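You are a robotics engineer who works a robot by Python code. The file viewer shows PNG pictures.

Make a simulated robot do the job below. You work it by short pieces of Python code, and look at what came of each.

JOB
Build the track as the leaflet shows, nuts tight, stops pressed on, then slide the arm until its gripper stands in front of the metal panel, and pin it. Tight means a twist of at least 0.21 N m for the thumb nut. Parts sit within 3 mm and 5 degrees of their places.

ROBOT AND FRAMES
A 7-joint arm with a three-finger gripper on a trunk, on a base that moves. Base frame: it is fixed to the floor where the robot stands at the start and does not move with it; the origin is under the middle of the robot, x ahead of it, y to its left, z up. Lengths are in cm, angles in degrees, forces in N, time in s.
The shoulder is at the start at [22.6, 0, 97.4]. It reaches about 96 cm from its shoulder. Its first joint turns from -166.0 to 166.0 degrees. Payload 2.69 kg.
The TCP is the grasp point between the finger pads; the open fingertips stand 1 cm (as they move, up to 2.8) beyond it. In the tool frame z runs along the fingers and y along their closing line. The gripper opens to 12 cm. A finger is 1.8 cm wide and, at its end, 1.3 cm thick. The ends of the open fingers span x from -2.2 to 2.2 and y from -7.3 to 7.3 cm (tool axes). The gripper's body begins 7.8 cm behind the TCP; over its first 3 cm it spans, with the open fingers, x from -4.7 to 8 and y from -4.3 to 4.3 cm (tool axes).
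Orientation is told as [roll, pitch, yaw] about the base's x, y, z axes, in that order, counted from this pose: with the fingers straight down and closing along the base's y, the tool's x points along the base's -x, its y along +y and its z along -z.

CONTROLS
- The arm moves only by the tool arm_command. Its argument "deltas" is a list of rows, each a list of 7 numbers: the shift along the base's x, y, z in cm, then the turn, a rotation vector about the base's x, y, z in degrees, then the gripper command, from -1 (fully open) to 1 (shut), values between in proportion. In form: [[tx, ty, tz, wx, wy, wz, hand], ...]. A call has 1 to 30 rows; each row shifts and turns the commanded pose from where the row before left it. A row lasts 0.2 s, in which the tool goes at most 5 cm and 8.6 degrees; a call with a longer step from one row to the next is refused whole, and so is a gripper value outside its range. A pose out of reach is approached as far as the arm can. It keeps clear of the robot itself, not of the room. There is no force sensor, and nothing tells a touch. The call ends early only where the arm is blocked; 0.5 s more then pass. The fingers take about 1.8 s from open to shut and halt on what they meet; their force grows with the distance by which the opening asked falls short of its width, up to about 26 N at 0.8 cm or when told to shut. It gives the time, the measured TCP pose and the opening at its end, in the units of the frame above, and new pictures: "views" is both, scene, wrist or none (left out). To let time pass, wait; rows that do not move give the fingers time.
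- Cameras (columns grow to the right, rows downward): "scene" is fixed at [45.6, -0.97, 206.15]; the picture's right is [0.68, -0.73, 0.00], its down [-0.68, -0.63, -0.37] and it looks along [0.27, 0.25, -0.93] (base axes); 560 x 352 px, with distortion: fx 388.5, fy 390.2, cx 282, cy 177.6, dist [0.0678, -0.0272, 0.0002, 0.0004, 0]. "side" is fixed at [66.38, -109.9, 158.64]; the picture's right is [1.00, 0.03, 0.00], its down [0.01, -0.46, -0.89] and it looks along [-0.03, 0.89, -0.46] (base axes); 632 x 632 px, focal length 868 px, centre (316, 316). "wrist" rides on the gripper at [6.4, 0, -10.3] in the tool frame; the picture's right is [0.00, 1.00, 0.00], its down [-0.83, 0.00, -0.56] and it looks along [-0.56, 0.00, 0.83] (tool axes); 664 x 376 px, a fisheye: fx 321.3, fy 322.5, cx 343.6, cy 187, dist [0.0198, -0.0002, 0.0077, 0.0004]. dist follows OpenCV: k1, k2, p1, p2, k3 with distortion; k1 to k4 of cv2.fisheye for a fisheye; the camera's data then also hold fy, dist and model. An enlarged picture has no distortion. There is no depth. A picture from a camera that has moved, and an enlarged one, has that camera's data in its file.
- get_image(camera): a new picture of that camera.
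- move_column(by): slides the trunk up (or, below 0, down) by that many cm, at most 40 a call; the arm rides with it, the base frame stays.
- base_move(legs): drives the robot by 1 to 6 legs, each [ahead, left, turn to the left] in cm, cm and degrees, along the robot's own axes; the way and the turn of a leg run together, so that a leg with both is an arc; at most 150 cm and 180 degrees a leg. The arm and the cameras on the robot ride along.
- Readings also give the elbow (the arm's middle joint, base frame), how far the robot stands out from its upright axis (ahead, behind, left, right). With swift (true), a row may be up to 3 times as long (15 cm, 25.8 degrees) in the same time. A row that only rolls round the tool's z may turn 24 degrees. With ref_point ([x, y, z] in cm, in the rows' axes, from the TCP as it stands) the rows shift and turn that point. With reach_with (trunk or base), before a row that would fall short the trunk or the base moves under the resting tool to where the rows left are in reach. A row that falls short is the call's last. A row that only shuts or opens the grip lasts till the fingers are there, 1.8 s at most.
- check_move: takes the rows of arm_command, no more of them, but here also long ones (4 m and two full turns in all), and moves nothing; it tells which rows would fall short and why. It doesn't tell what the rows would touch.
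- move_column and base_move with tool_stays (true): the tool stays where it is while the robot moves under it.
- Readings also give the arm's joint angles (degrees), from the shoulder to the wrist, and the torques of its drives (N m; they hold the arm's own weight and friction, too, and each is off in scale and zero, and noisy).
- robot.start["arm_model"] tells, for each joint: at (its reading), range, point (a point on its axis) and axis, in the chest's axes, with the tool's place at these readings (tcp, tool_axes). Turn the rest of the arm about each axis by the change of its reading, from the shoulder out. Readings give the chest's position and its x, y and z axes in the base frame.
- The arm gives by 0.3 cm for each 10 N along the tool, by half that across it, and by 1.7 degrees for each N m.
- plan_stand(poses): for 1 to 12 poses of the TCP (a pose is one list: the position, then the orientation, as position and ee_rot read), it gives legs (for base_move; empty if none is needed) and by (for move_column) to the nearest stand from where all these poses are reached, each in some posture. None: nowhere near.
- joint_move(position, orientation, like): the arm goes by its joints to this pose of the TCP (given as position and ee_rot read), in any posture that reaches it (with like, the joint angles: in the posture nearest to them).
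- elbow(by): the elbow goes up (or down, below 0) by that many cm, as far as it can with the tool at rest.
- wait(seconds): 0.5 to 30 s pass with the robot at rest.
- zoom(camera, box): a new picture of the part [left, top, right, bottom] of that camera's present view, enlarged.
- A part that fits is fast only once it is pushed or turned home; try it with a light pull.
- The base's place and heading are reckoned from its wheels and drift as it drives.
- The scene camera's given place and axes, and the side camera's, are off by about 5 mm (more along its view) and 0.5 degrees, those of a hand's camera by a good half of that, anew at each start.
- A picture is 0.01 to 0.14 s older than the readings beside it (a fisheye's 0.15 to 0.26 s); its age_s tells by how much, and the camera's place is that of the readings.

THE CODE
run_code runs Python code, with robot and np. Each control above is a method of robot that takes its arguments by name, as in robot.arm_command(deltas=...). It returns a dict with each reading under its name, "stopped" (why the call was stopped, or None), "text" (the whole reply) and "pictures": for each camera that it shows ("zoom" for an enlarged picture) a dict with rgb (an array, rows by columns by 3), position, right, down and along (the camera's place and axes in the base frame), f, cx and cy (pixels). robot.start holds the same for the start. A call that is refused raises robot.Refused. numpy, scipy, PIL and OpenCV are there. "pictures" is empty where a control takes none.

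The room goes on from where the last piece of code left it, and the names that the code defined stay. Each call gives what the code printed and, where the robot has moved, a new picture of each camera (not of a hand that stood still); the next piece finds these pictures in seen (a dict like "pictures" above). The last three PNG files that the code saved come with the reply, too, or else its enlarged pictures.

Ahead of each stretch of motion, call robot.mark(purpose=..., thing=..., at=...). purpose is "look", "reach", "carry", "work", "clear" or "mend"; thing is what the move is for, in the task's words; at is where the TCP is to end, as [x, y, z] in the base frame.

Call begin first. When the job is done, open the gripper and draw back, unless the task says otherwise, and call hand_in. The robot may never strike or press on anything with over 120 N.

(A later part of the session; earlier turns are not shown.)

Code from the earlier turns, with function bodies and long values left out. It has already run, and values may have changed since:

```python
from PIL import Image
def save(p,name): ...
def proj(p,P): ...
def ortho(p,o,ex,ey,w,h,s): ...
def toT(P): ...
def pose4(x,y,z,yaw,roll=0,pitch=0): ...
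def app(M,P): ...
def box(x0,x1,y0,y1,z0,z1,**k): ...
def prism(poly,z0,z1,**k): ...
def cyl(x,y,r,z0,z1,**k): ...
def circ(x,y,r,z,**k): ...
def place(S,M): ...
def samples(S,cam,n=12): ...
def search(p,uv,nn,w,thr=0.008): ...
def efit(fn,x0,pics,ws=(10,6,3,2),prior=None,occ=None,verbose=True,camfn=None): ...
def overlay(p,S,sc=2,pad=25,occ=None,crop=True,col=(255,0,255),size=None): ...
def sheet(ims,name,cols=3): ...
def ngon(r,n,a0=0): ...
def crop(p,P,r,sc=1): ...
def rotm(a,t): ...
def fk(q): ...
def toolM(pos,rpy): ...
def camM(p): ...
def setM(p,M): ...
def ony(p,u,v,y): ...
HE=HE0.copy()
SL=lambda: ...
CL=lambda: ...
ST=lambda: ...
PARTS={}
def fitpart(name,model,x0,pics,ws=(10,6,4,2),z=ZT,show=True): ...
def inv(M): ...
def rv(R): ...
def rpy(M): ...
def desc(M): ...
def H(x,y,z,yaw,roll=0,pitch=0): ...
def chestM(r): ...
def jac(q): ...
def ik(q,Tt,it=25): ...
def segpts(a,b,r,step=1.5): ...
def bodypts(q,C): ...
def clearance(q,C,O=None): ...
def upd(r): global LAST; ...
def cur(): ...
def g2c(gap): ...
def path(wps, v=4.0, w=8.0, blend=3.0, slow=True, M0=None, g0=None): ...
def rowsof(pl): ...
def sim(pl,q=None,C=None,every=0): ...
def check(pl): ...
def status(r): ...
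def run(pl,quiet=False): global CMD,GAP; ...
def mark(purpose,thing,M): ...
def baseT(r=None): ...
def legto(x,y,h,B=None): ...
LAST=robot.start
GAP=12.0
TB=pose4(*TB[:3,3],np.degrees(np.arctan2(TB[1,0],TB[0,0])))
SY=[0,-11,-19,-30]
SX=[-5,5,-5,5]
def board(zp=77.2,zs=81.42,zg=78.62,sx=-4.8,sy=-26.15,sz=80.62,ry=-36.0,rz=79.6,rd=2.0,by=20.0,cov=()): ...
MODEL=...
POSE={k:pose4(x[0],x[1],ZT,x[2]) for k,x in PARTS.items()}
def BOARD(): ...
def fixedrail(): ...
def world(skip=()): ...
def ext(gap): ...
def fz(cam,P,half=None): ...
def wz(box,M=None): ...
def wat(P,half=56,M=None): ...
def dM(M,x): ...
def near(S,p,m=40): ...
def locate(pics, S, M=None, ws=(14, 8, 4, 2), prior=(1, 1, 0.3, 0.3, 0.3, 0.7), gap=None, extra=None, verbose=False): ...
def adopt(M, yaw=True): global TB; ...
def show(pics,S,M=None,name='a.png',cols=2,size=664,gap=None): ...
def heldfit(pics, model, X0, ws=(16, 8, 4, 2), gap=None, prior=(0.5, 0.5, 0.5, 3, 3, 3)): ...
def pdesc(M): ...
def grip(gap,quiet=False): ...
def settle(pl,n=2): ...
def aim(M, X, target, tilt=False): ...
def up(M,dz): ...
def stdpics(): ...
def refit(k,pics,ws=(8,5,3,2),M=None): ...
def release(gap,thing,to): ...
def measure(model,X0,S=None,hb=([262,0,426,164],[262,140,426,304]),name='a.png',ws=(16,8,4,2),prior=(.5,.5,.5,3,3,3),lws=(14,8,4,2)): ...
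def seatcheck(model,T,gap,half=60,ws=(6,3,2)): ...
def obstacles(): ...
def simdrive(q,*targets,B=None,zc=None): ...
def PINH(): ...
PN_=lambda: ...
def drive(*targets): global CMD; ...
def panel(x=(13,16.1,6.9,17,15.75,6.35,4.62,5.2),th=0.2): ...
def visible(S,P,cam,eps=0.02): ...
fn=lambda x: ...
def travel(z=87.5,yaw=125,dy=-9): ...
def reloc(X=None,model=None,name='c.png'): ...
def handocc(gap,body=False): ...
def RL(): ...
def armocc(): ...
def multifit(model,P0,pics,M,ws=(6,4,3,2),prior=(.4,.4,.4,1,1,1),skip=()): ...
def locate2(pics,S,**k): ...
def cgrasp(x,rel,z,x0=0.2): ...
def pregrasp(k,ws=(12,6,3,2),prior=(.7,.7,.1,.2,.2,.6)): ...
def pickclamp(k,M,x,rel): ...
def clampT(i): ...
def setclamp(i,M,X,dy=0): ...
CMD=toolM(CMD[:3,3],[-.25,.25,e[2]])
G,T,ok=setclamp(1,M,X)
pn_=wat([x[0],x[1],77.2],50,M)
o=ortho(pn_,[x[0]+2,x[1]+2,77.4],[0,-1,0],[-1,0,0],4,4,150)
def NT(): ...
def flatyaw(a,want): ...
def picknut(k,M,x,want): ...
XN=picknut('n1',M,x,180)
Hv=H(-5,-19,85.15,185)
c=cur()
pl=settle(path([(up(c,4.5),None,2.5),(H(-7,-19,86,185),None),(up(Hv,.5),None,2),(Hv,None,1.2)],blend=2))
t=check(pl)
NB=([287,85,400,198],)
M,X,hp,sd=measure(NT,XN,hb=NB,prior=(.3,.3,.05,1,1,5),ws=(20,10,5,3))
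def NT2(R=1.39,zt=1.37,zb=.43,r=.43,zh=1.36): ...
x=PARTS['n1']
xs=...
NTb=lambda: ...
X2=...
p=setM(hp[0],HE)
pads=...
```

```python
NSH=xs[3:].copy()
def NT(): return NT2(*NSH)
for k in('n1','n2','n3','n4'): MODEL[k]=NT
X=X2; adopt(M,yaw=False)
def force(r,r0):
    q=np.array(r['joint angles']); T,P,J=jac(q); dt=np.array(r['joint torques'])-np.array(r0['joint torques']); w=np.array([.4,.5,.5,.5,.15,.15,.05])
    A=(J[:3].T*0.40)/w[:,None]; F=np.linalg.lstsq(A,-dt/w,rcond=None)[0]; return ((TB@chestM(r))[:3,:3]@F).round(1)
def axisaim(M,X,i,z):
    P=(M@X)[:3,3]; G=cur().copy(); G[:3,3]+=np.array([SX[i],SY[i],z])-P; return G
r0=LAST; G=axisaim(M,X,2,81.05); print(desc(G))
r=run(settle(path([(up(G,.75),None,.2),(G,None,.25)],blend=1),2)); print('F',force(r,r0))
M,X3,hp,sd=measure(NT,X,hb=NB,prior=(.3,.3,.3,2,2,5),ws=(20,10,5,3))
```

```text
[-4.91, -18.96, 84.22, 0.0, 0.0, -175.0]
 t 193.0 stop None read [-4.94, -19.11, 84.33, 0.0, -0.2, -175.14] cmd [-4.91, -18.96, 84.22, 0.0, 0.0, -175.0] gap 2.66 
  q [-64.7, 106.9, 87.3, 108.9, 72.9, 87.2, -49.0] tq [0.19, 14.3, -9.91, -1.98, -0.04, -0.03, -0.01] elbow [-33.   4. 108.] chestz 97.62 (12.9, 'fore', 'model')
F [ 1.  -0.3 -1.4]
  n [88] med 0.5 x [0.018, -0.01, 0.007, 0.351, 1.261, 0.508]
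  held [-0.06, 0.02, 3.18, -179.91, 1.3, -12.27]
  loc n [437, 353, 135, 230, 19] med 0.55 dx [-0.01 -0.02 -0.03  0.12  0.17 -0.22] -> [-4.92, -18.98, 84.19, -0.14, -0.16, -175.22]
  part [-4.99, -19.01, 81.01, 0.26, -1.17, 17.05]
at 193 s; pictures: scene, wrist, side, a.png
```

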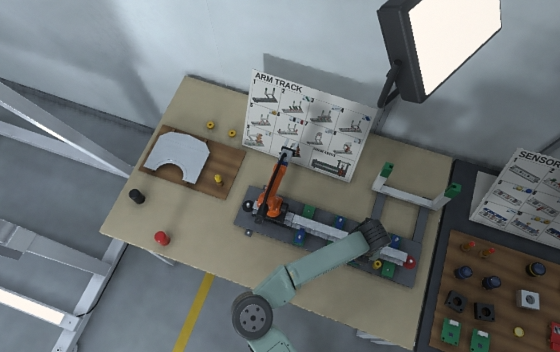

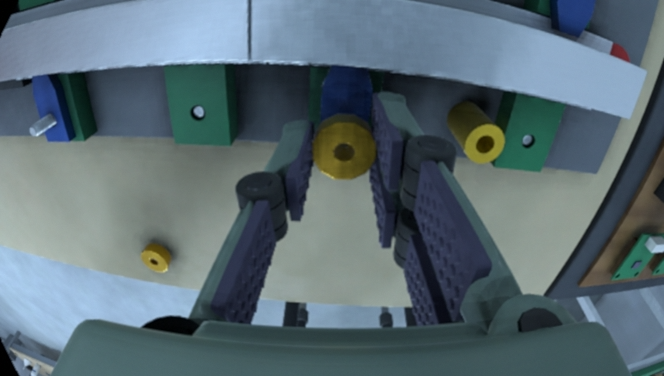

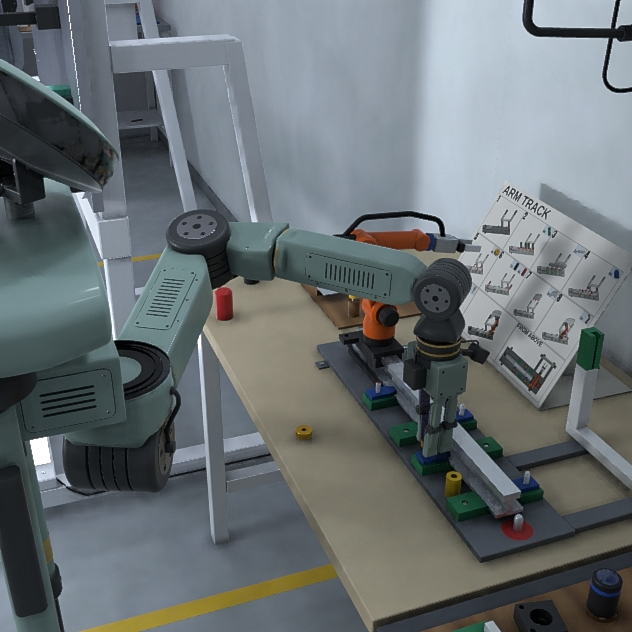

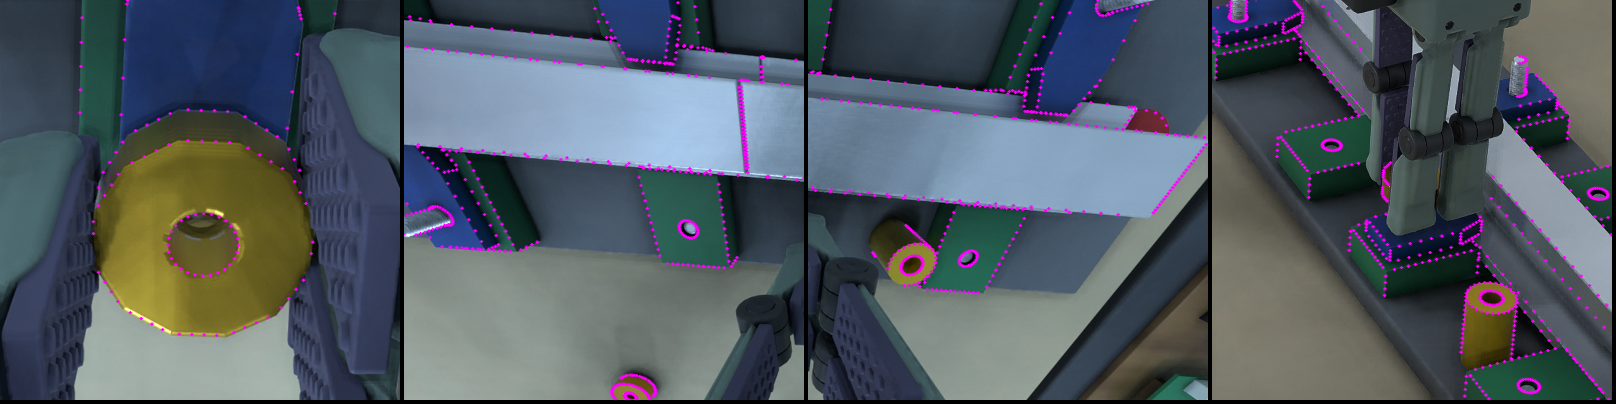

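```python
r0=LAST; zb=81.01
for k in range(4):
    zb-=.35; r=run(settle(path([(up(cur(),-.35),None,.3)],blend=0),1),True); F=force(r,r0); print(round(zb,2),F,r['joint torques'],round((TB@toolM(r['position'],r['ee_rot']))[2,3]-cur()[2,3],2))
    if F[2]>4: break
M,X3,hp,sd=measure(NT,X,hb=NB,prior=(.3,.3,.3,2,2,5),ws=(20,10,5,3))
```

```text
80.66 [-0.3 -0.1  0.8] [0.13, 14.38, -9.64, -1.28, 0.09, -0.09, 0.01] 0.06
80.31 [-0.5 -0.1  1.4] [-0.03, 14.05, -9.47, -1.65, 0.08, -0.14, -0.07] 0.11
79.96 [0.3 0.6 2.7] [0.5, 13.48, -8.97, -1.51, -0.17, -0.07, 0.1] 0.26
79.61 [-0.7  1.1 11.4] [0.93, 11.72, -5.77, -0.39, -0.07, -0.33, 0.02] 0.61
  n [89] med 0.38 x [-0.013, 0.003, 0.11, -0.08, 1.707, 0.339]
  held [-0.09, 0.04, 3.28, 179.57, 1.64, -12.45]
  loc n [365, 317, 146, 222, 25] med 0.53 dx [ 0.03  0.01  0.5   0.11  0.06 -0.18] -> [-4.88, -18.95, 83.33, -0.11, -0.05, -175.18]
  part [-4.97, -18.99, 80.04, -0.3, -1.61, 17.26]
at 196 s; pictures: scene, wrist, side, a.png
```

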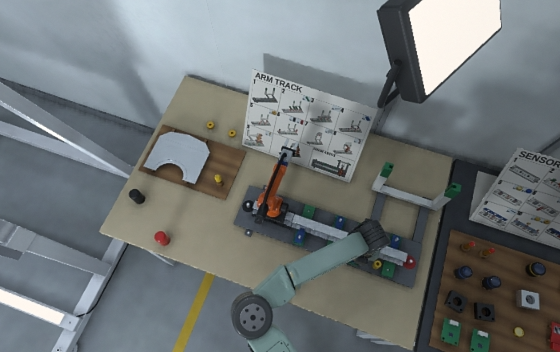

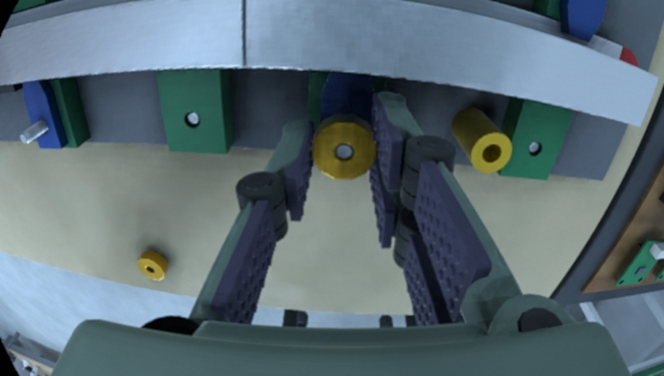

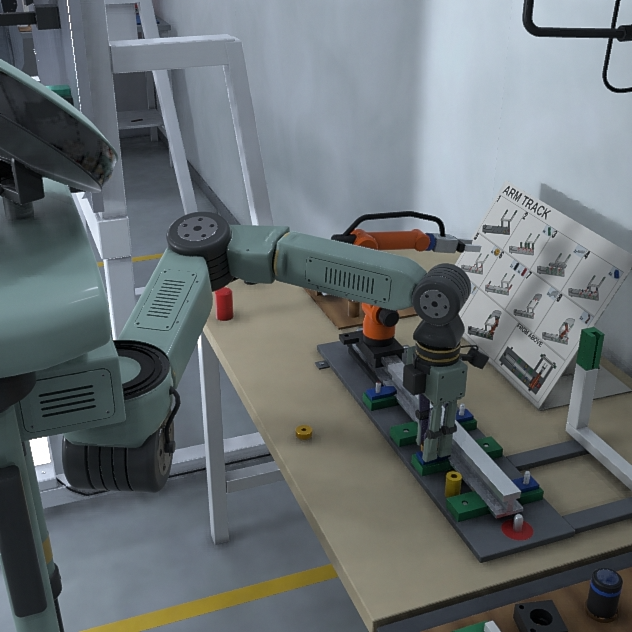

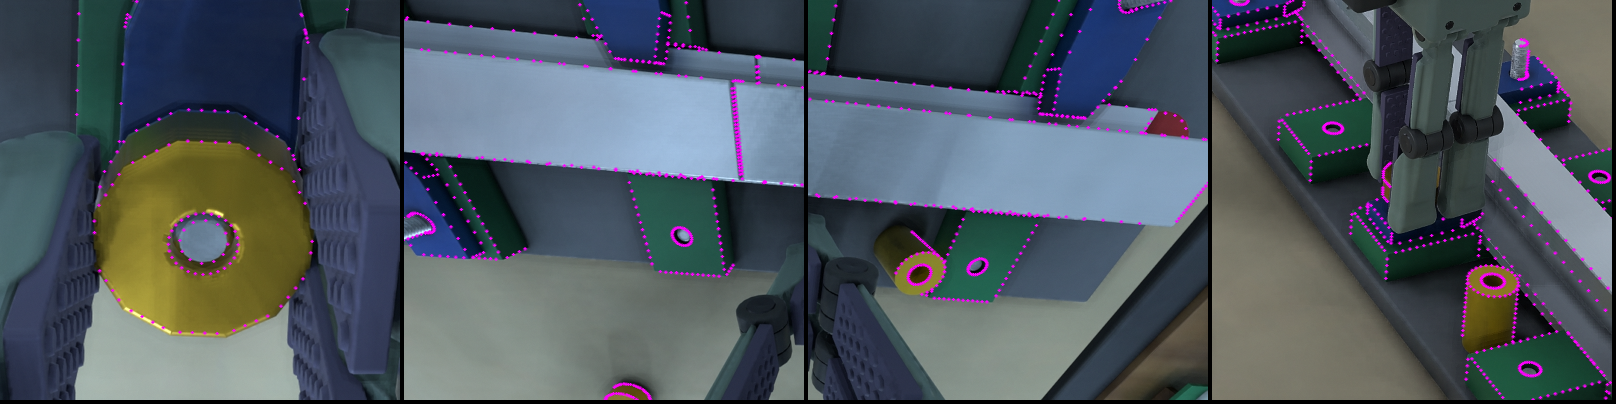

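```python
def run(pl,quiet=False,swift=False):
    global CMD,GAP
    n=int(np.ceil(len(pl)/30)); cuts=np.round(np.linspace(0,len(pl),n+1)).astype(int)
    for a,b in zip(cuts[:-1],cuts[1:]):
        part=pl[a:b]; kw={'swift':True} if swift else {}
        r=upd(robot.arm_command(deltas=rowsof(part),**kw)); CMD=inv(TB)@part[-1][0]; GAP=part[-1][1]
        if r['stopped']:
            print('STOPPED',r['text']); CMD=toolM(r['position'],r['ee_rot']); status(r); raise RuntimeError('stopped')
    if not quiet: status(r)
    return r
def turnpl(ang,off,dz=0,step=20,M=None,gap=None):
    # turn the hand about the vertical through the tool point off (x,y)
    M=cur() if M is None else M; c=app(M,[off[0],off[1],0]); n=int(np.ceil(abs(ang)/step)); s=(np.arange(n)+1)/n; pl=[]
    for t in s:
        D=pose4(0,0,0,ang*t); D[:3,3]=c-D[:3,:3]@c+[0,0,dz*t]; pl.append((D@M,GAP if gap is None else gap))
    return pl
OFF=(-0.07,0.03); mark('work','thumb nut',cur())
pl=settle(turnpl(-180,OFF),2); sim(pl); r=run(pl,swift=True); print('F',force(r,r0))
M,X3,hp,sd=measure(NT,X,hb=NB,prior=(.3,.3,.3,2,2,5),ws=(20,10,5,3))
```

```text
sim rows 11 q [-64.  94.  81. 110.  83.  97. 128.] elbow [-32.   5. 101.] err 0.01 worst (11.0, 'fore', 'model', 7) end (11.0, 'fore', 'model')
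 t 198.1 stop None read [-5.01, -19.12, 83.43, 0.1, -0.5, 5.26] cmd [-5.04, -19.03, 82.82, 0.0, 0.0, 5.0] gap 2.58 
  q [-63.7, 94.3, 80.0, 110.1, 82.8, 97.6, 127.4] tq [-1.0, 12.56, -6.4, -0.3, 0.36, 0.4, 0.07] elbow [-32.   5. 102.] chestz 97.88 (11.0, 'fore', 'model')
F [ 0.6 -2.1  8.5]
  n [86] med 0.68 x [0.009, -0.004, -0.125, -0.029, 0.29, -0.655]
  held [-0.07, 0.03, 3.05, 179.93, 0.26, -13.43]
  loc n [329, 265, 308, 322, 105] med 0.73 dx [-0.01  0.05  0.36 -0.39 -0.09  1.42] -> [-5.05, -18.99, 83.18, -0.4, -0.05, 6.42]
  part [-4.98, -18.97, 80.14, 0.33, -0.31, -160.15]
at 198 s; pictures: scene, wrist, side, a.png
```

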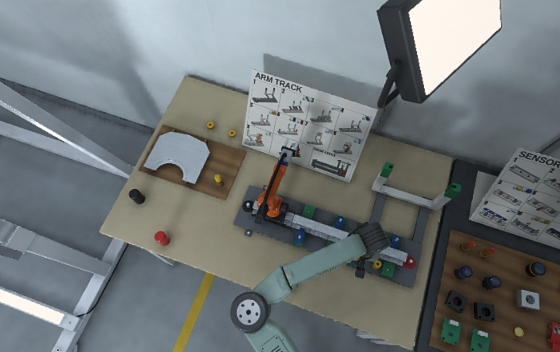

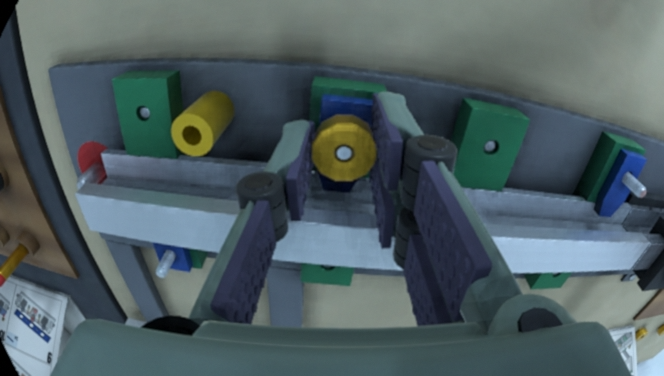

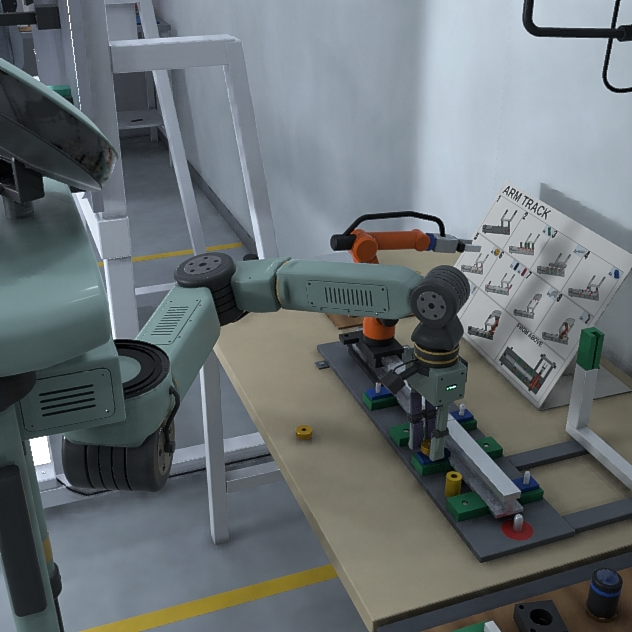

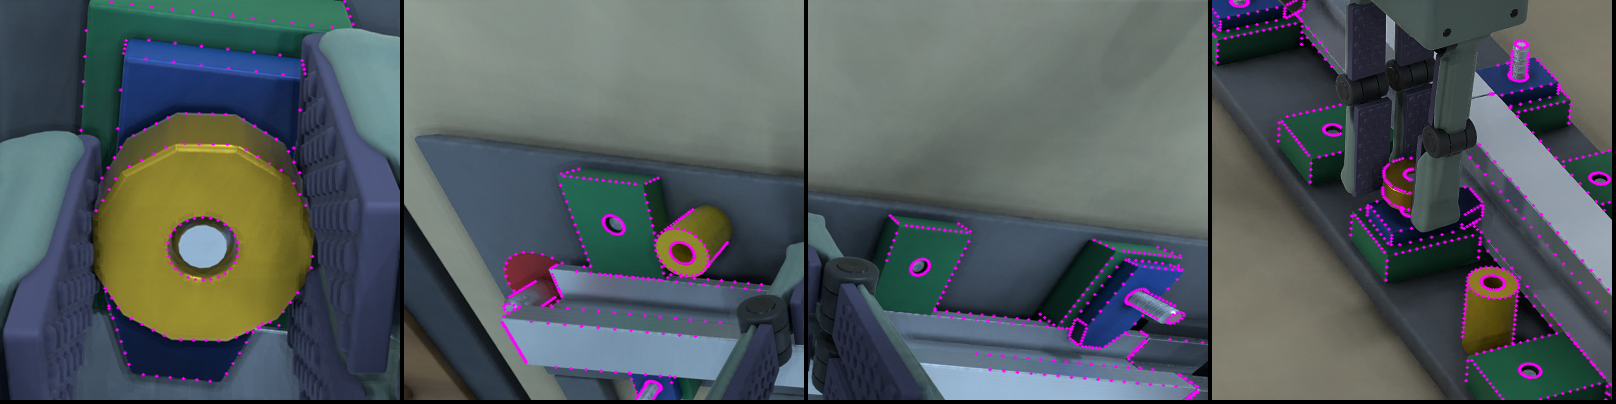

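```python
def nutz(i,z0,yaw0,M=None,name=None):
    M=cur() if M is None else M; c=[SX[i],SY[i],80.5]; pics=[fz('side',c),fz('scene',c)]
    occ=place(handocc(LAST['finger_gap']),M)+[dict(s,occ=1) for s in world(skip=[f'n{j}' for j in(1,2,3,4)])]+armocc()
    fn=lambda x: place(NT(),pose4(SX[i],SY[i],x[0],x[1]))
    x=efit(fn,[z0,yaw0],pics[:1],ws=(7,4,2),occ=occ,prior=[.5,10])
    if name:
        S=fn(x); p=crop(pics[0],c,110,3); Image.fromarray(np.concatenate([p['rgb'],overlay(p,S,crop=False,sc=1,occ=occ)],1)).save(name)
    return x
print(nutz(2,80.1,-160,M))
c=up(cur(),.3); pl=[(c,3.3)]; run(pl,True)
pl=settle(turnpl(210,OFF,step=23.5),1); r=run(pl,swift=True)
print(nutz(2,80.1,-160,name='a.png'))
hp=[wz(NB[0])]; save(hp[0],'b.png')
```

```text
n [47] med 0.33 x [80.024, -161.772]
[  80.02 -161.77]
 t 201.2 stop None read [-4.95, -19.08, 83.28, 0.0, 0.0, -144.74] cmd [-4.94, -18.93, 83.12, 0.0, 0.0, -145.0] gap 3.3 
  q [-64.8, 109.3, 90.3, 109.5, 71.7, 83.4, -78.9] tq [0.72, 14.09, -9.36, -1.84, 0.04, -0.05, 0.03] elbow [-33.   3. 110.] chestz 97.67 (13.5, 'fore', 'model')
  n [76] med 0.4 x [80.039, -162.181]
[  80.04 -162.18]
at 201 s; pictures: scene, wrist, side, a.png, b.png
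```

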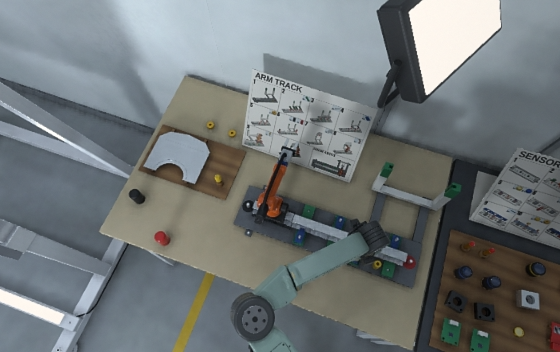

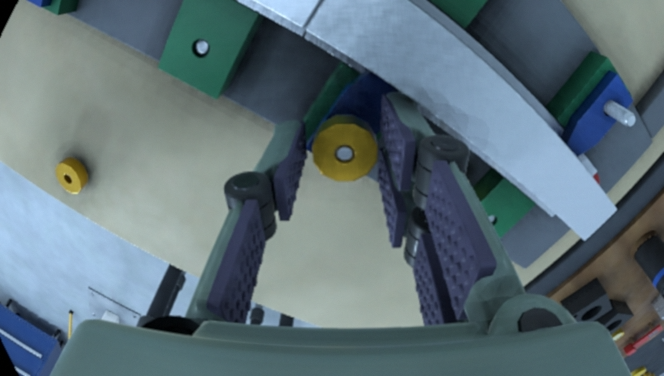

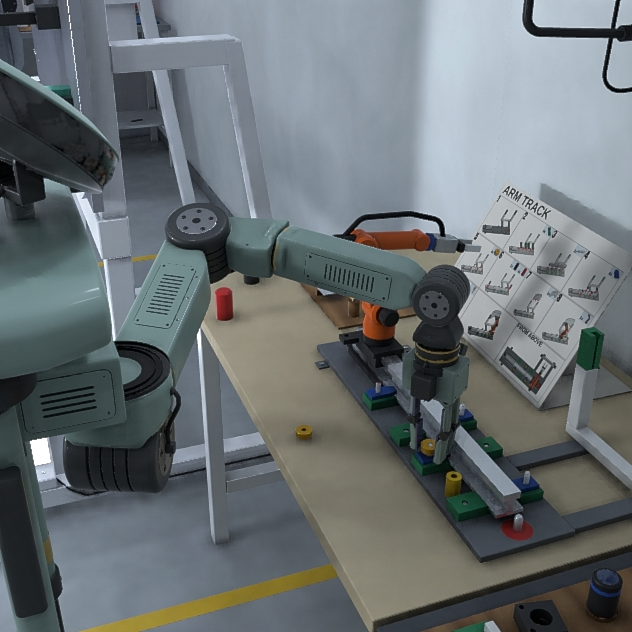

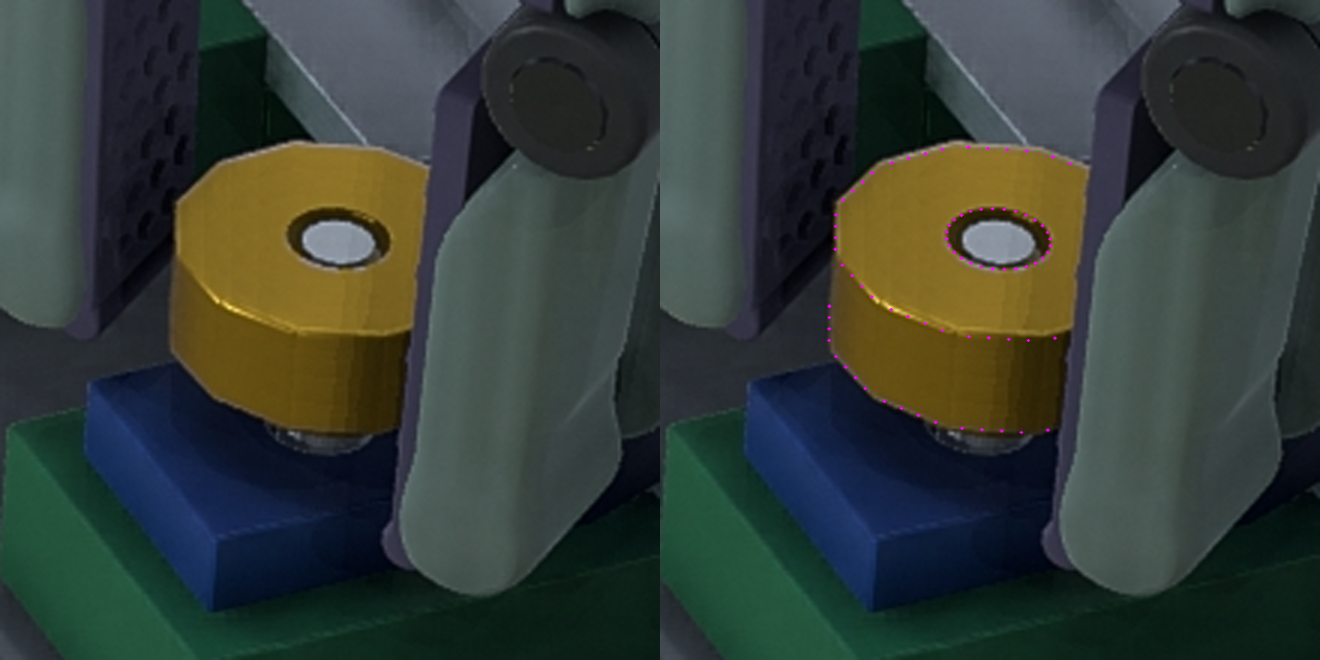

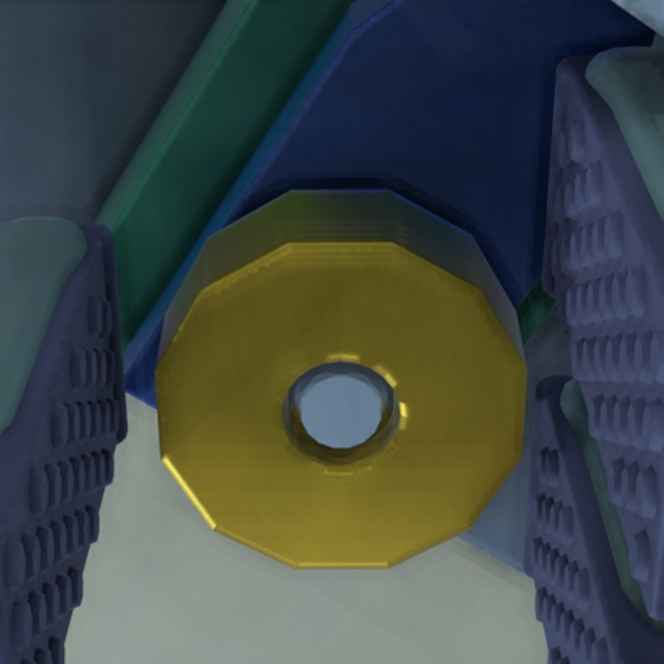

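```python
r=grip(1.6,True); print(r['finger_gap'],r['joint torques'])
pl=settle(turnpl(-240,OFF,dz=-.15,step=20),1); sim(pl); r=run(pl,swift=True); print('F',force(r,r0))
print(nutz(2,79.95,-42,name='a.png'))
```

```text
2.66 [-0.48, 14.13, -9.59, -2.08, 0.42, 0.09, 0.01]
 sim rows 13 q [-63.  93.  79. 110.  84.  99. 158.] elbow [-32.   5. 101.] err 0.01 worst (11.0, 'fore', 'model', 10) end (11.0, 'fore', 'model')
 t 204.9 stop None read [-4.87, -19.14, 83.08, 0.3, -0.2, -25.34] cmd [-5.05, -19.0, 82.97, 0.0, 0.0, -25.0] gap 2.62 
  q [-63.4, 93.8, 79.6, 109.8, 83.0, 98.3, 158.0] tq [-1.41, 15.33, -9.61, 0.39, -0.07, 1.02, 0.07] elbow [-32.   5. 101.] chestz 97.66 (11.0, 'fore', 'model')
F [ 3.9 -2.6 -1.7]
  n [34] med 0.42 x [79.944, -42.133]
[ 79.94 -42.13]
at 205 s; pictures: scene, wrist, side, a.png
```

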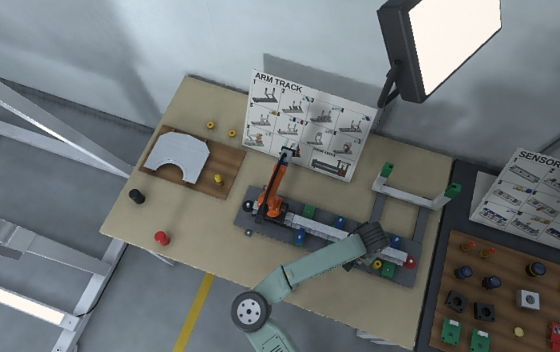

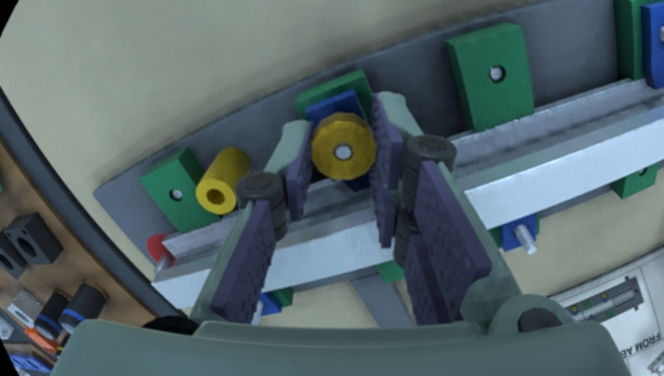

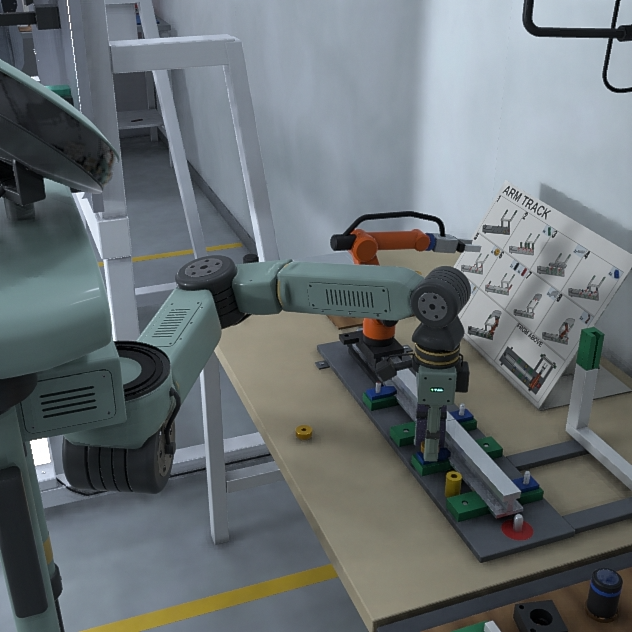

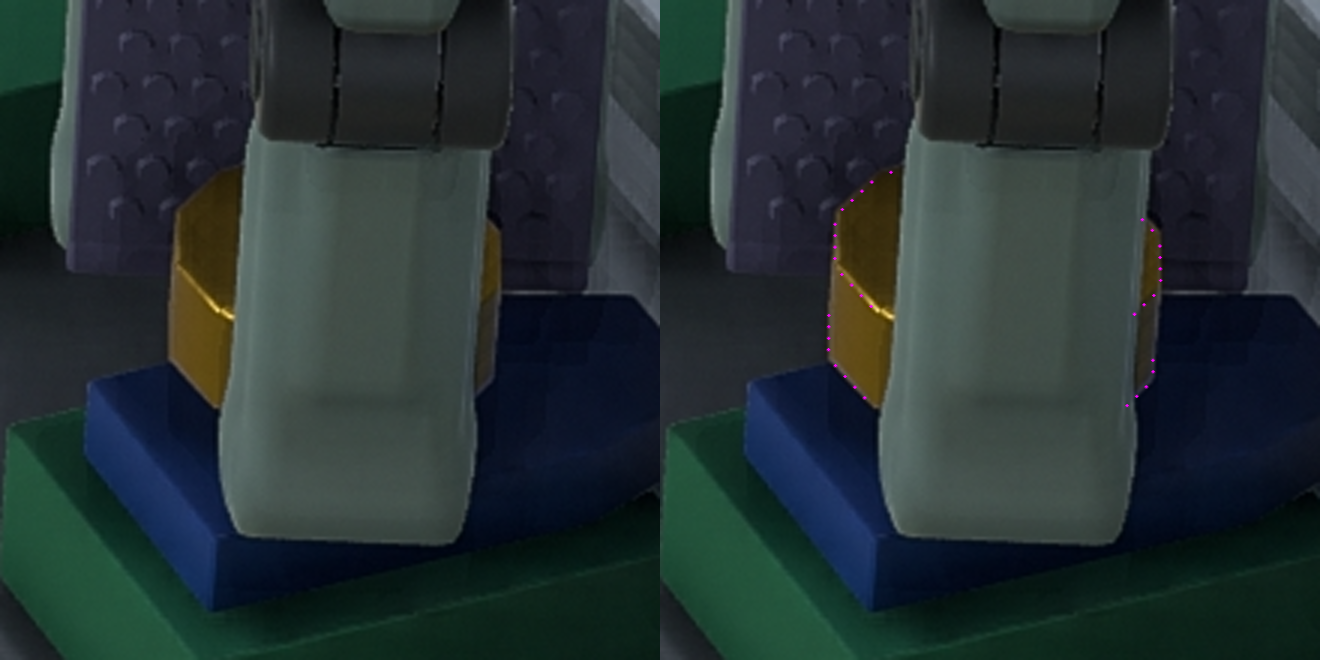

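```python
def nutinhand(X0=None):
    p=wz(NB[0]); X0=X0 if X0 is not None else pose4(-.07,.03,3.2,-15,180,0); oc=handocc(LAST['finger_gap'])
    best=None
    for a in(-10,0,10):
        fn=lambda x: place(NT(),dM(X0,np.r_[x[:3],0,0,x[3]+a])); P=setM(p,HE)
        x=efit(fn,np.zeros(4),[P],ws=(22,10,5,3),occ=oc,prior=[.15,.15,.15,4],verbose=False)
        Pp,T=samples(fn(x),P['position']); v=visible(fn(x)+oc,Pp,P['position']); uv=proj(P,Pp[v]); t=proj(P,Pp[v]+T[v]*.01)-uv; t/=np.linalg.norm(t,axis=1)[:,None]
        off,ok=search(P,uv,np.stack([-t[:,1],t[:,0]],1),4); sc=np.mean(np.where(ok,np.minimum(np.abs(off),3),3))
        if best is None or sc<best[0]: best=(sc,dM(X0,np.r_[x[:3],0,0,x[3]+a]))
    X=best[1]; e=pdesc(X); return X,round((e[5]+15+15)%30-15,1),round(best[0],2)
def cycle(ang,back=None,dz=None,chk=True,op=3.3):
    run([(cur(),op)],True); run(settle(turnpl(back or ang,OFF,step=23.5),1),True,swift=True)
    if chk: X,a,s=nutinhand(); print('   open',X[:3,3].round(2),'flat err',a,s)
    r=grip(1.6,True); g=r['finger_gap']
    r=run(turnpl(-ang,OFF,dz=-.125*ang/360 if dz is None else dz,step=20),True,swift=True); print('  gap',g,r['finger_gap'],'tq',r['joint torques'][4:],'F',force(r,r0),'j7',r['joint angles'][6]); return r
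for k in range(3):
    r=cycle(240); z=nutz(2,79.86-.083*k,-42,name='a.png')
    if r['joint torques'][6]>.17: break
```

```text
open [-0.11  0.03  2.95] flat err 0.7 0.75
  gap 2.62 2.62 tq [0.28, 0.14, 0.02] F [ 0.3 -1.2 -0.4] j7 157.8
  n [35] med 0.31 x [79.86, -41.409]
   open [-0.14  0.02  2.91] flat err -0.8 0.8
  gap 2.64 2.64 tq [0.34, 0.54, 0.05] F [ 1.1 -2.3  3.2] j7 157.9
  n [35] med 0.42 x [79.84, -40.872]
   open [-0.07  0.04  2.9 ] flat err 0.4 0.86
  gap 2.63 2.59 tq [-0.14, 0.89, 0.06] F [ 3.6 -1.9 -1.4] j7 158.0
  n [34] med 0.47 x [79.695, -40.47]
at 226 s; pictures: scene, wrist, side, a.png
```

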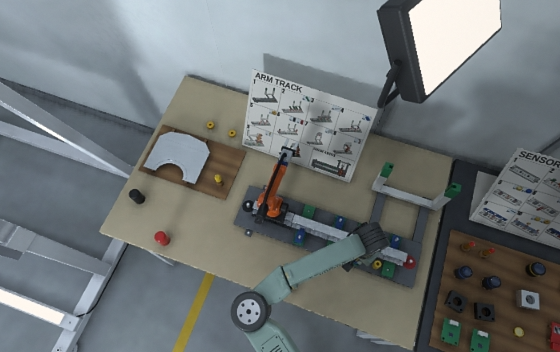

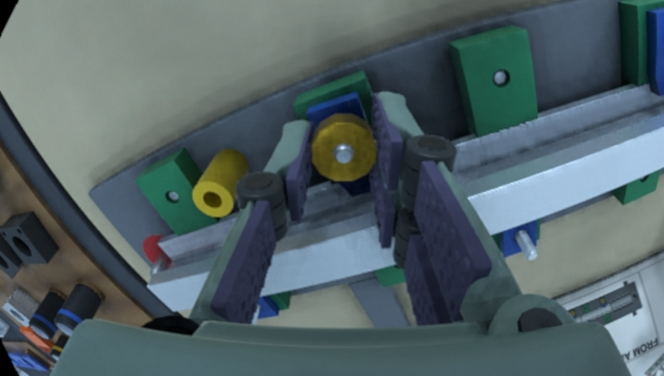

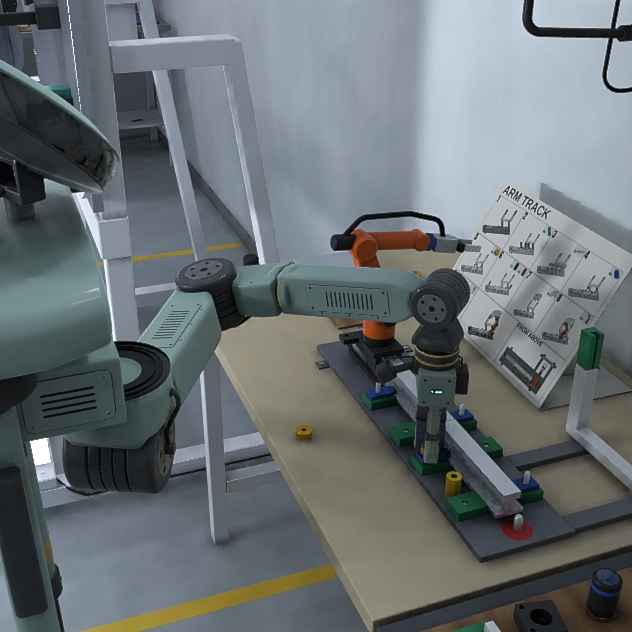

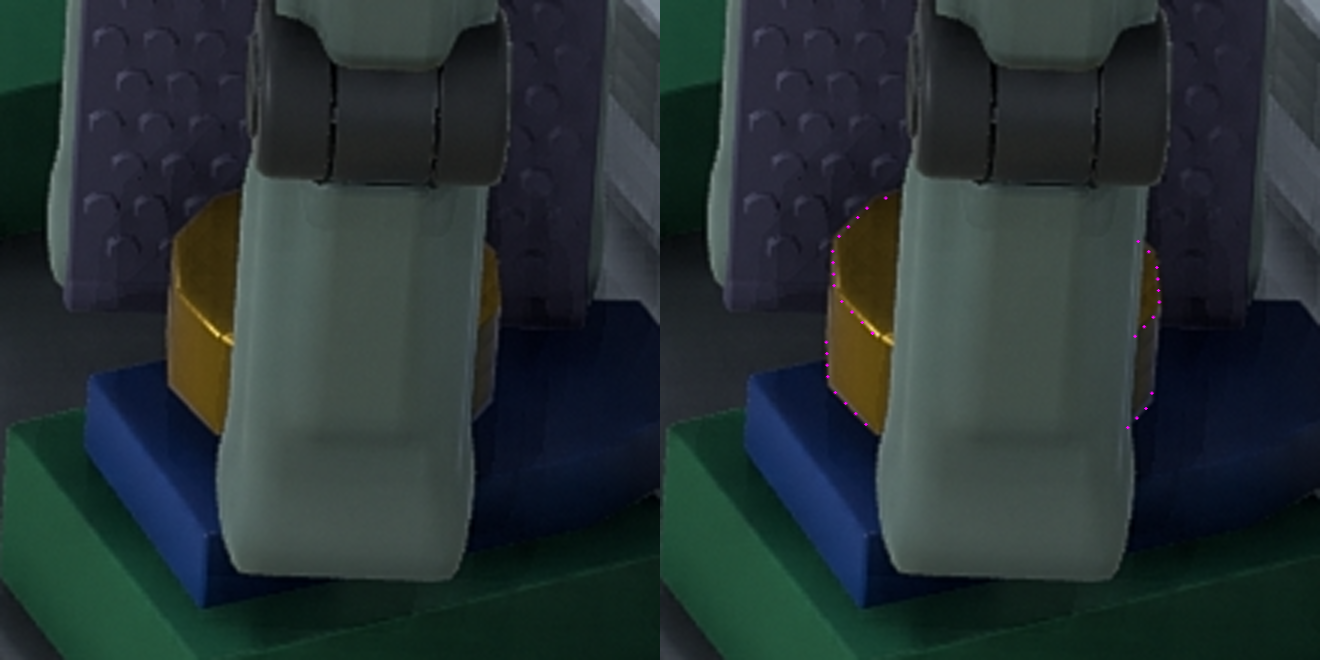

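```python
CK={0:'c1',1:'c3',2:'c2',3:'c4'}
def clampyaw(i,nut=None,pics=None,name=None,ws=(8,5,3,2)):
    k=CK[i]; c=[SX[i],SY[i],79.5]; pics=pics or [fz('side',c),fz('scene',c)]
    occ=place(handocc(LAST['finger_gap']),cur())+[dict(s,occ=1) for s in world(skip=[k])]+armocc()
    if nut is not None: occ+=[cyl(SX[i],SY[i],1.45,nut+.3,nut+1.45,occ=1)]
    T=POSE[k]; fn=lambda x: place(CL(),dM(T,np.r_[x[0],x[1],0,0,0,x[2]]))
    x=efit(fn,np.zeros(3),pics,ws=ws,occ=occ,prior=[.05,.05,5],verbose=False); POSE[k]=dM(T,np.r_[x[0],x[1],0,0,0,x[2]]); e=pdesc(POSE[k]); print('  clamp',i+1,e[:2],'yaw',round((e[5]+90)%180-90,1))
    if name: sheet([overlay(p,fn(x),size=450,occ=occ) for p in pics],name,3)
M,pics,S=locate(stdpics(),world(skip=['c2']),ws=(12,6,3,2),extra=[cyl(0,0,1.45,1.5,2.7)])
clampyaw(2,79.7,[fz('side',[-5,-19,79.5]),wz([267,50,420,203],M)],name='a.png')
for i in(0,1,3): clampyaw(i)
```

```text
loc n [30, 18, 42, 79, 29, 53] med 0.9 dx [ 0.07 -0.04 -0.02 -0.03 -0.01  0.4 ] -> [-4.98, -19.03, 82.7, -0.02, -0.02, -24.6]
  clamp 3 [-5.03, -18.96] yaw -1.5
  clamp 1 [-5.03, 0.05] yaw 0.5
  clamp 2 [4.97, -11.04] yaw 1.0
  clamp 4 [4.95, -29.95] yaw 0.2
at 226 s; pictures: a.png
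```

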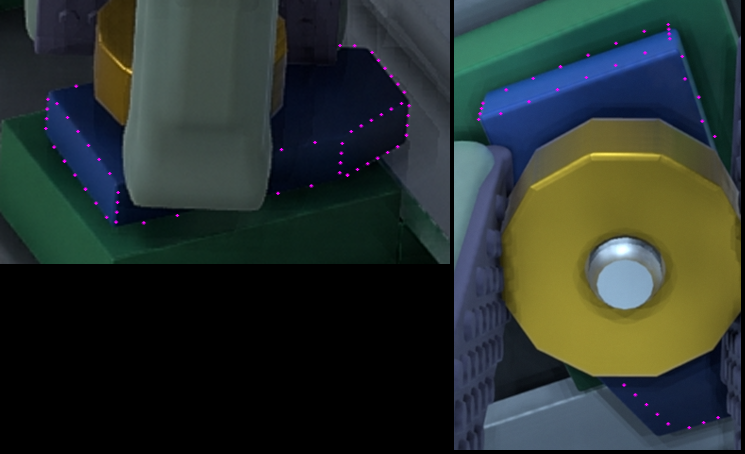

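```python
run([(cur(),3.3)],True); run(settle(turnpl(240,OFF,dz=.15,step=23.5),2),True,swift=True)
X,a,s=nutinhand(); print('   open',X[:3,3].round(2),'flat err',a,s)
M,pics,S=locate(stdpics(),world(skip=['c2']),ws=(12,6,3,2),extra=[cyl(0,0,1.45,1.5,2.7)])
clampyaw(2,79.7,[fz('side',[-5,-19,79.5]),wz([267,40,420,193],M)],name='a.png'); print(nutz(2,79.69,-41))
r=grip(1.6,True); tot=0
for st in(120,40,40,40):
    r=run(turnpl(-st,OFF,dz=-.125*st/360,step=20),True,swift=True); tot+=st; print(tot,r['finger_gap'],r['joint torques'][4:],r['joint angles'][6]); clampyaw(2,79.65,[fz('side',[-5,-19,79.5])],ws=(5,3,2))
    if r['joint torques'][6]>.15: break
print(nutz(2,79.62,-41-tot,name='b.png'))
```

```text
open [-0.08 -0.04  3.  ] flat err 0.0 0.96
  loc n [131, 13, 196, 284, 175, 97] med 0.72 dx [ 0.05 -0.05 -0.12  0.04  0.04 -0.24] -> [-4.88, -18.98, 82.76, -0.06, -0.01, -145.24]
  clamp 3 [-5.0, -18.96] yaw 0.1
  n [70] med 0.54 x [79.706, -42.066]
[ 79.71 -42.07]
120 2.58 [-0.04, 0.11, 0.04] 38.5
  clamp 3 [-4.99, -18.97] yaw -0.8
160 2.58 [0.34, -0.12, -0.02] 78.1
  clamp 3 [-4.94, -18.98] yaw 1.5
200 2.58 [0.11, -0.06, 0.07] 117.9
  clamp 3 [-5.0, -18.98] yaw 3.8
240 2.58 [0.1, -0.21, 0.04] 157.7
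  clamp 3 [-5.02, -19.02] yaw 4.6
  n [34] med 0.55 x [79.662, -279.845]
[  79.66 -279.84]
at 234 s; pictures: scene, wrist, side, a.png, b.png
```

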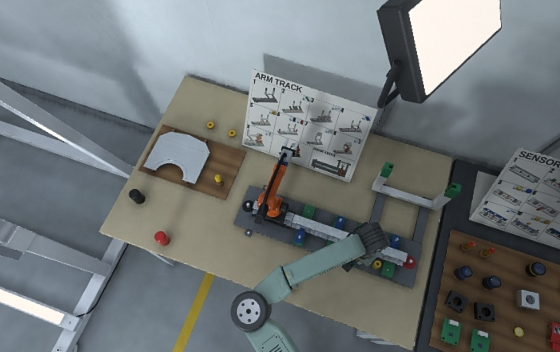

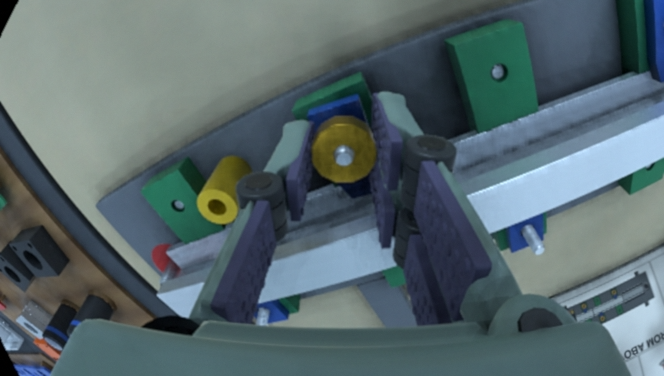

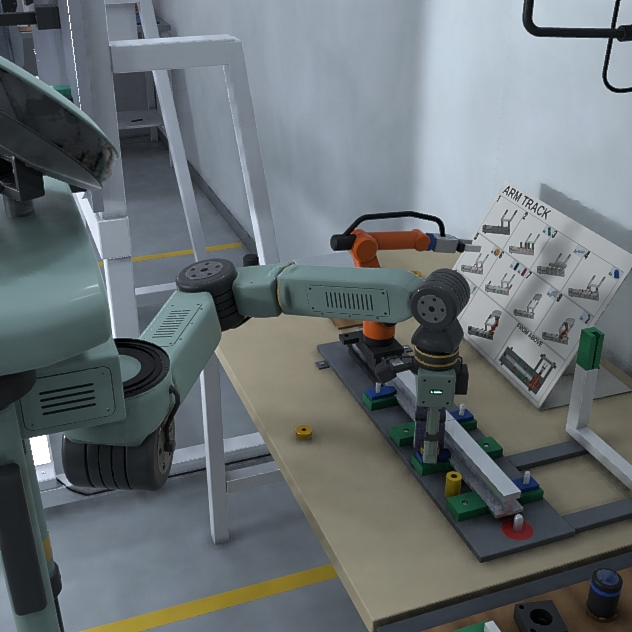

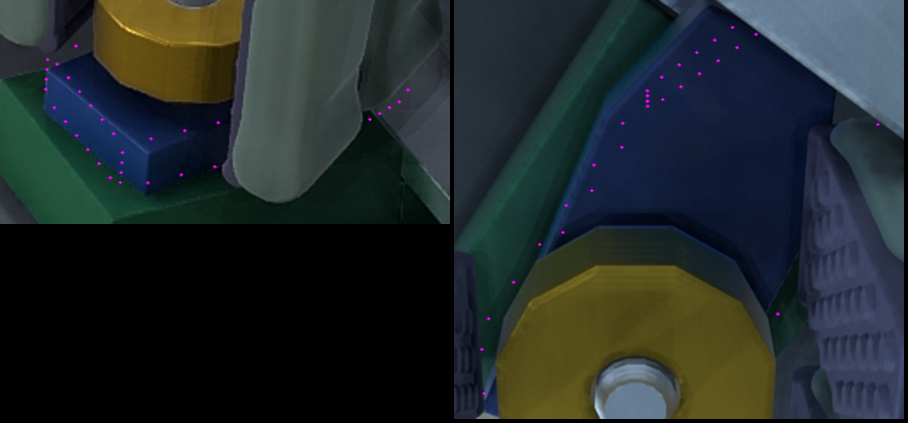

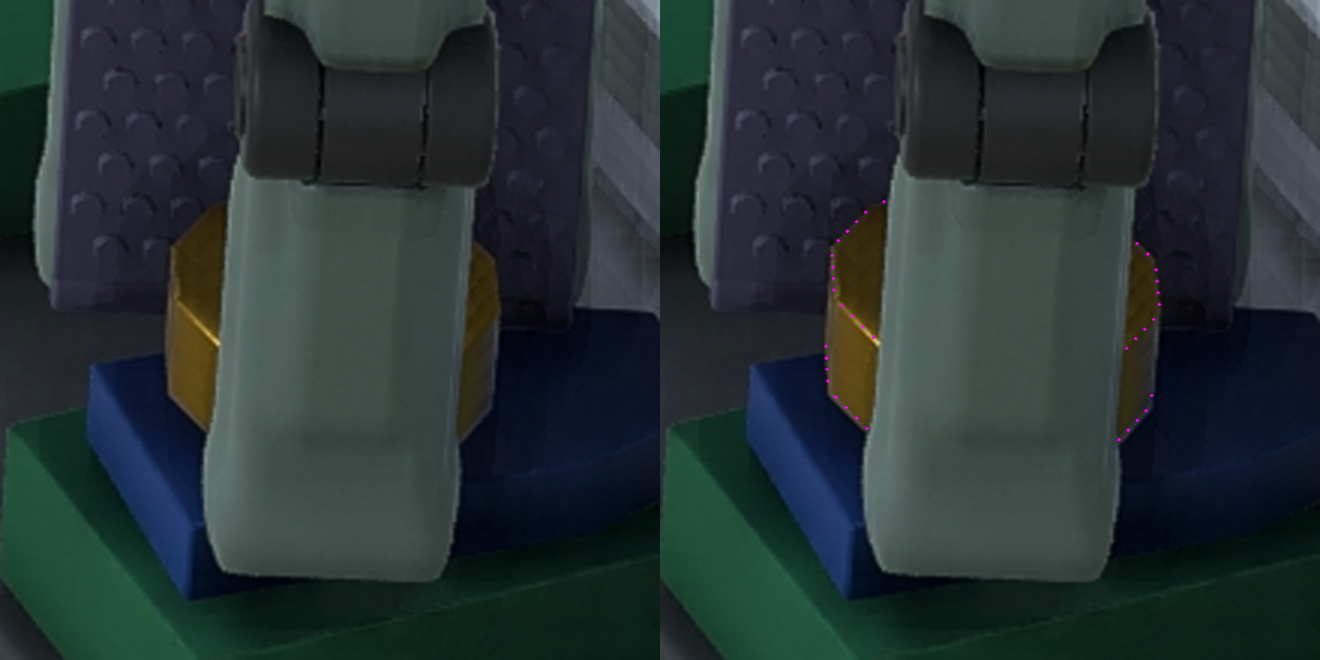

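```python
def edgescore(p,S,occ,w=4):
    P,T=samples(S,p['position']); v=visible(S+occ,P,p['position']); uv=proj(p,P[v]); 
    if v.sum()==0: return np.zeros(0)
    t=proj(p,P[v]+T[v]*.01)-uv; t/=np.linalg.norm(t,axis=1)[:,None]; Hh,W=p['rgb'].shape[:2]; ins=(uv[:,0]>4)&(uv[:,0]<W-5)&(uv[:,1]>4)&(uv[:,1]<Hh-5)
    off,ok=search(p,uv,np.stack([-t[:,1],t[:,0]],1),w); return np.where(ok,np.minimum(np.abs(off),3),3)[ins]
def CLd(): return [dict(s,n=12) for s in CL()[:1]]
def clampyaw(i,nut=None,M=None,name=None,wrist=True,rng=14):
    k=CK[i]; c=[SX[i],SY[i],79.5]; M=cur() if M is None else M; pics=[fz('side',c),fz('scene',c)]
    if wrist: pics.append(wat(c,95,M))
    occ=place(handocc(LAST['finger_gap']),M)+[dict(s,occ=1) for s in world(skip=[k])]+armocc()
    if nut is not None: occ+=[cyl(SX[i],SY[i],1.45,nut+.3,nut+1.45,occ=1)]
    T=clampT(i); fn=lambda x: place(CLd(),dM(T,np.r_[x[0],x[1],0,0,0,x[2]])); best=None
    for a in np.arange(-rng,rng+1,3.5):
        x=efit(fn,[0,0,a],pics,ws=(6,3),occ=occ,prior=[.02,.02,3],verbose=False); sc=np.concatenate([edgescore(p,fn(x),occ) for p in pics]).mean()
        if best is None or sc<best[0]: best=(sc,x)
    x=best[1]; POSE[k]=dM(T,np.r_[x[0],x[1],0,0,0,x[2]]); print('  clamp',i+1,x.round(2),'score',round(best[0],2))
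    if name: sheet([overlay(p,fn(x),size=450,occ=occ) for p in pics],name,3)
    return x[2]
mark('mend','clamp',cur())
run([(cur(),3.2)],True); run([(up(cur(),.4),3.2)],True); run(settle(turnpl(200,OFF,step=23),2),swift=True)
M,pics,S=locate(stdpics(),world(skip=['c2']),ws=(12,6,3,2),extra=[cyl(0,0,1.45,1.5,3)])
a=clampyaw(2,79.66,M,name='a.png'); X,fe,s=nutinhand(pose4(-.07,.03,3.5,-15,180,0)); print(X[:3,3],fe,s)
```

```text
t 237.7 stop None read [-4.83, -19.17, 83.12, 0.3, -0.1, 175.26] cmd [-4.9, -18.97, 83.19, 0.0, 0.0, 175.0] gap 3.21 
  q [-64.5, 103.9, 86.9, 109.4, 75.6, 88.0, -40.2] tq [0.79, 14.94, -9.65, -1.63, 0.07, 0.01, -0.05] elbow [-33.   4. 107.] chestz 97.7 (12.1, 'fore', 'model')
  loc n [89, 14, 447, 288, 136, 220] med 0.6 dx [ 0.07 -0.1  -0.19  0.01  0.19  0.03] -> [-4.84, -19.08, 83.0, 0.01, -0.19, 175.03]
  clamp 3 [ 0.02  0.03 -4.87] score 1.15
Traceback (most recent call last):
  File "code78", line 23, in <module>
    a=clampyaw(2,79.66,M,name='a.png'); X,fe,s=nutinhand(pose4(-.07,.03,3.5,-15,180,0)); print(X[:3,3],fe,s)
  File "code78", line 18, in clampyaw
    if name: sheet([overlay(p,fn(x),size=450,occ=occ) for p in pics],name,3)
                    ~~~~~~~^^^^^^^^^^^^^^^^^^^^^^^^^^
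ValueError: zero-size array to reduction operation minimum which has no identity
at 238 s; pictures: scene, wrist, side, 638_zoom.png, 639_zoom.png, 640_zoom.png
```

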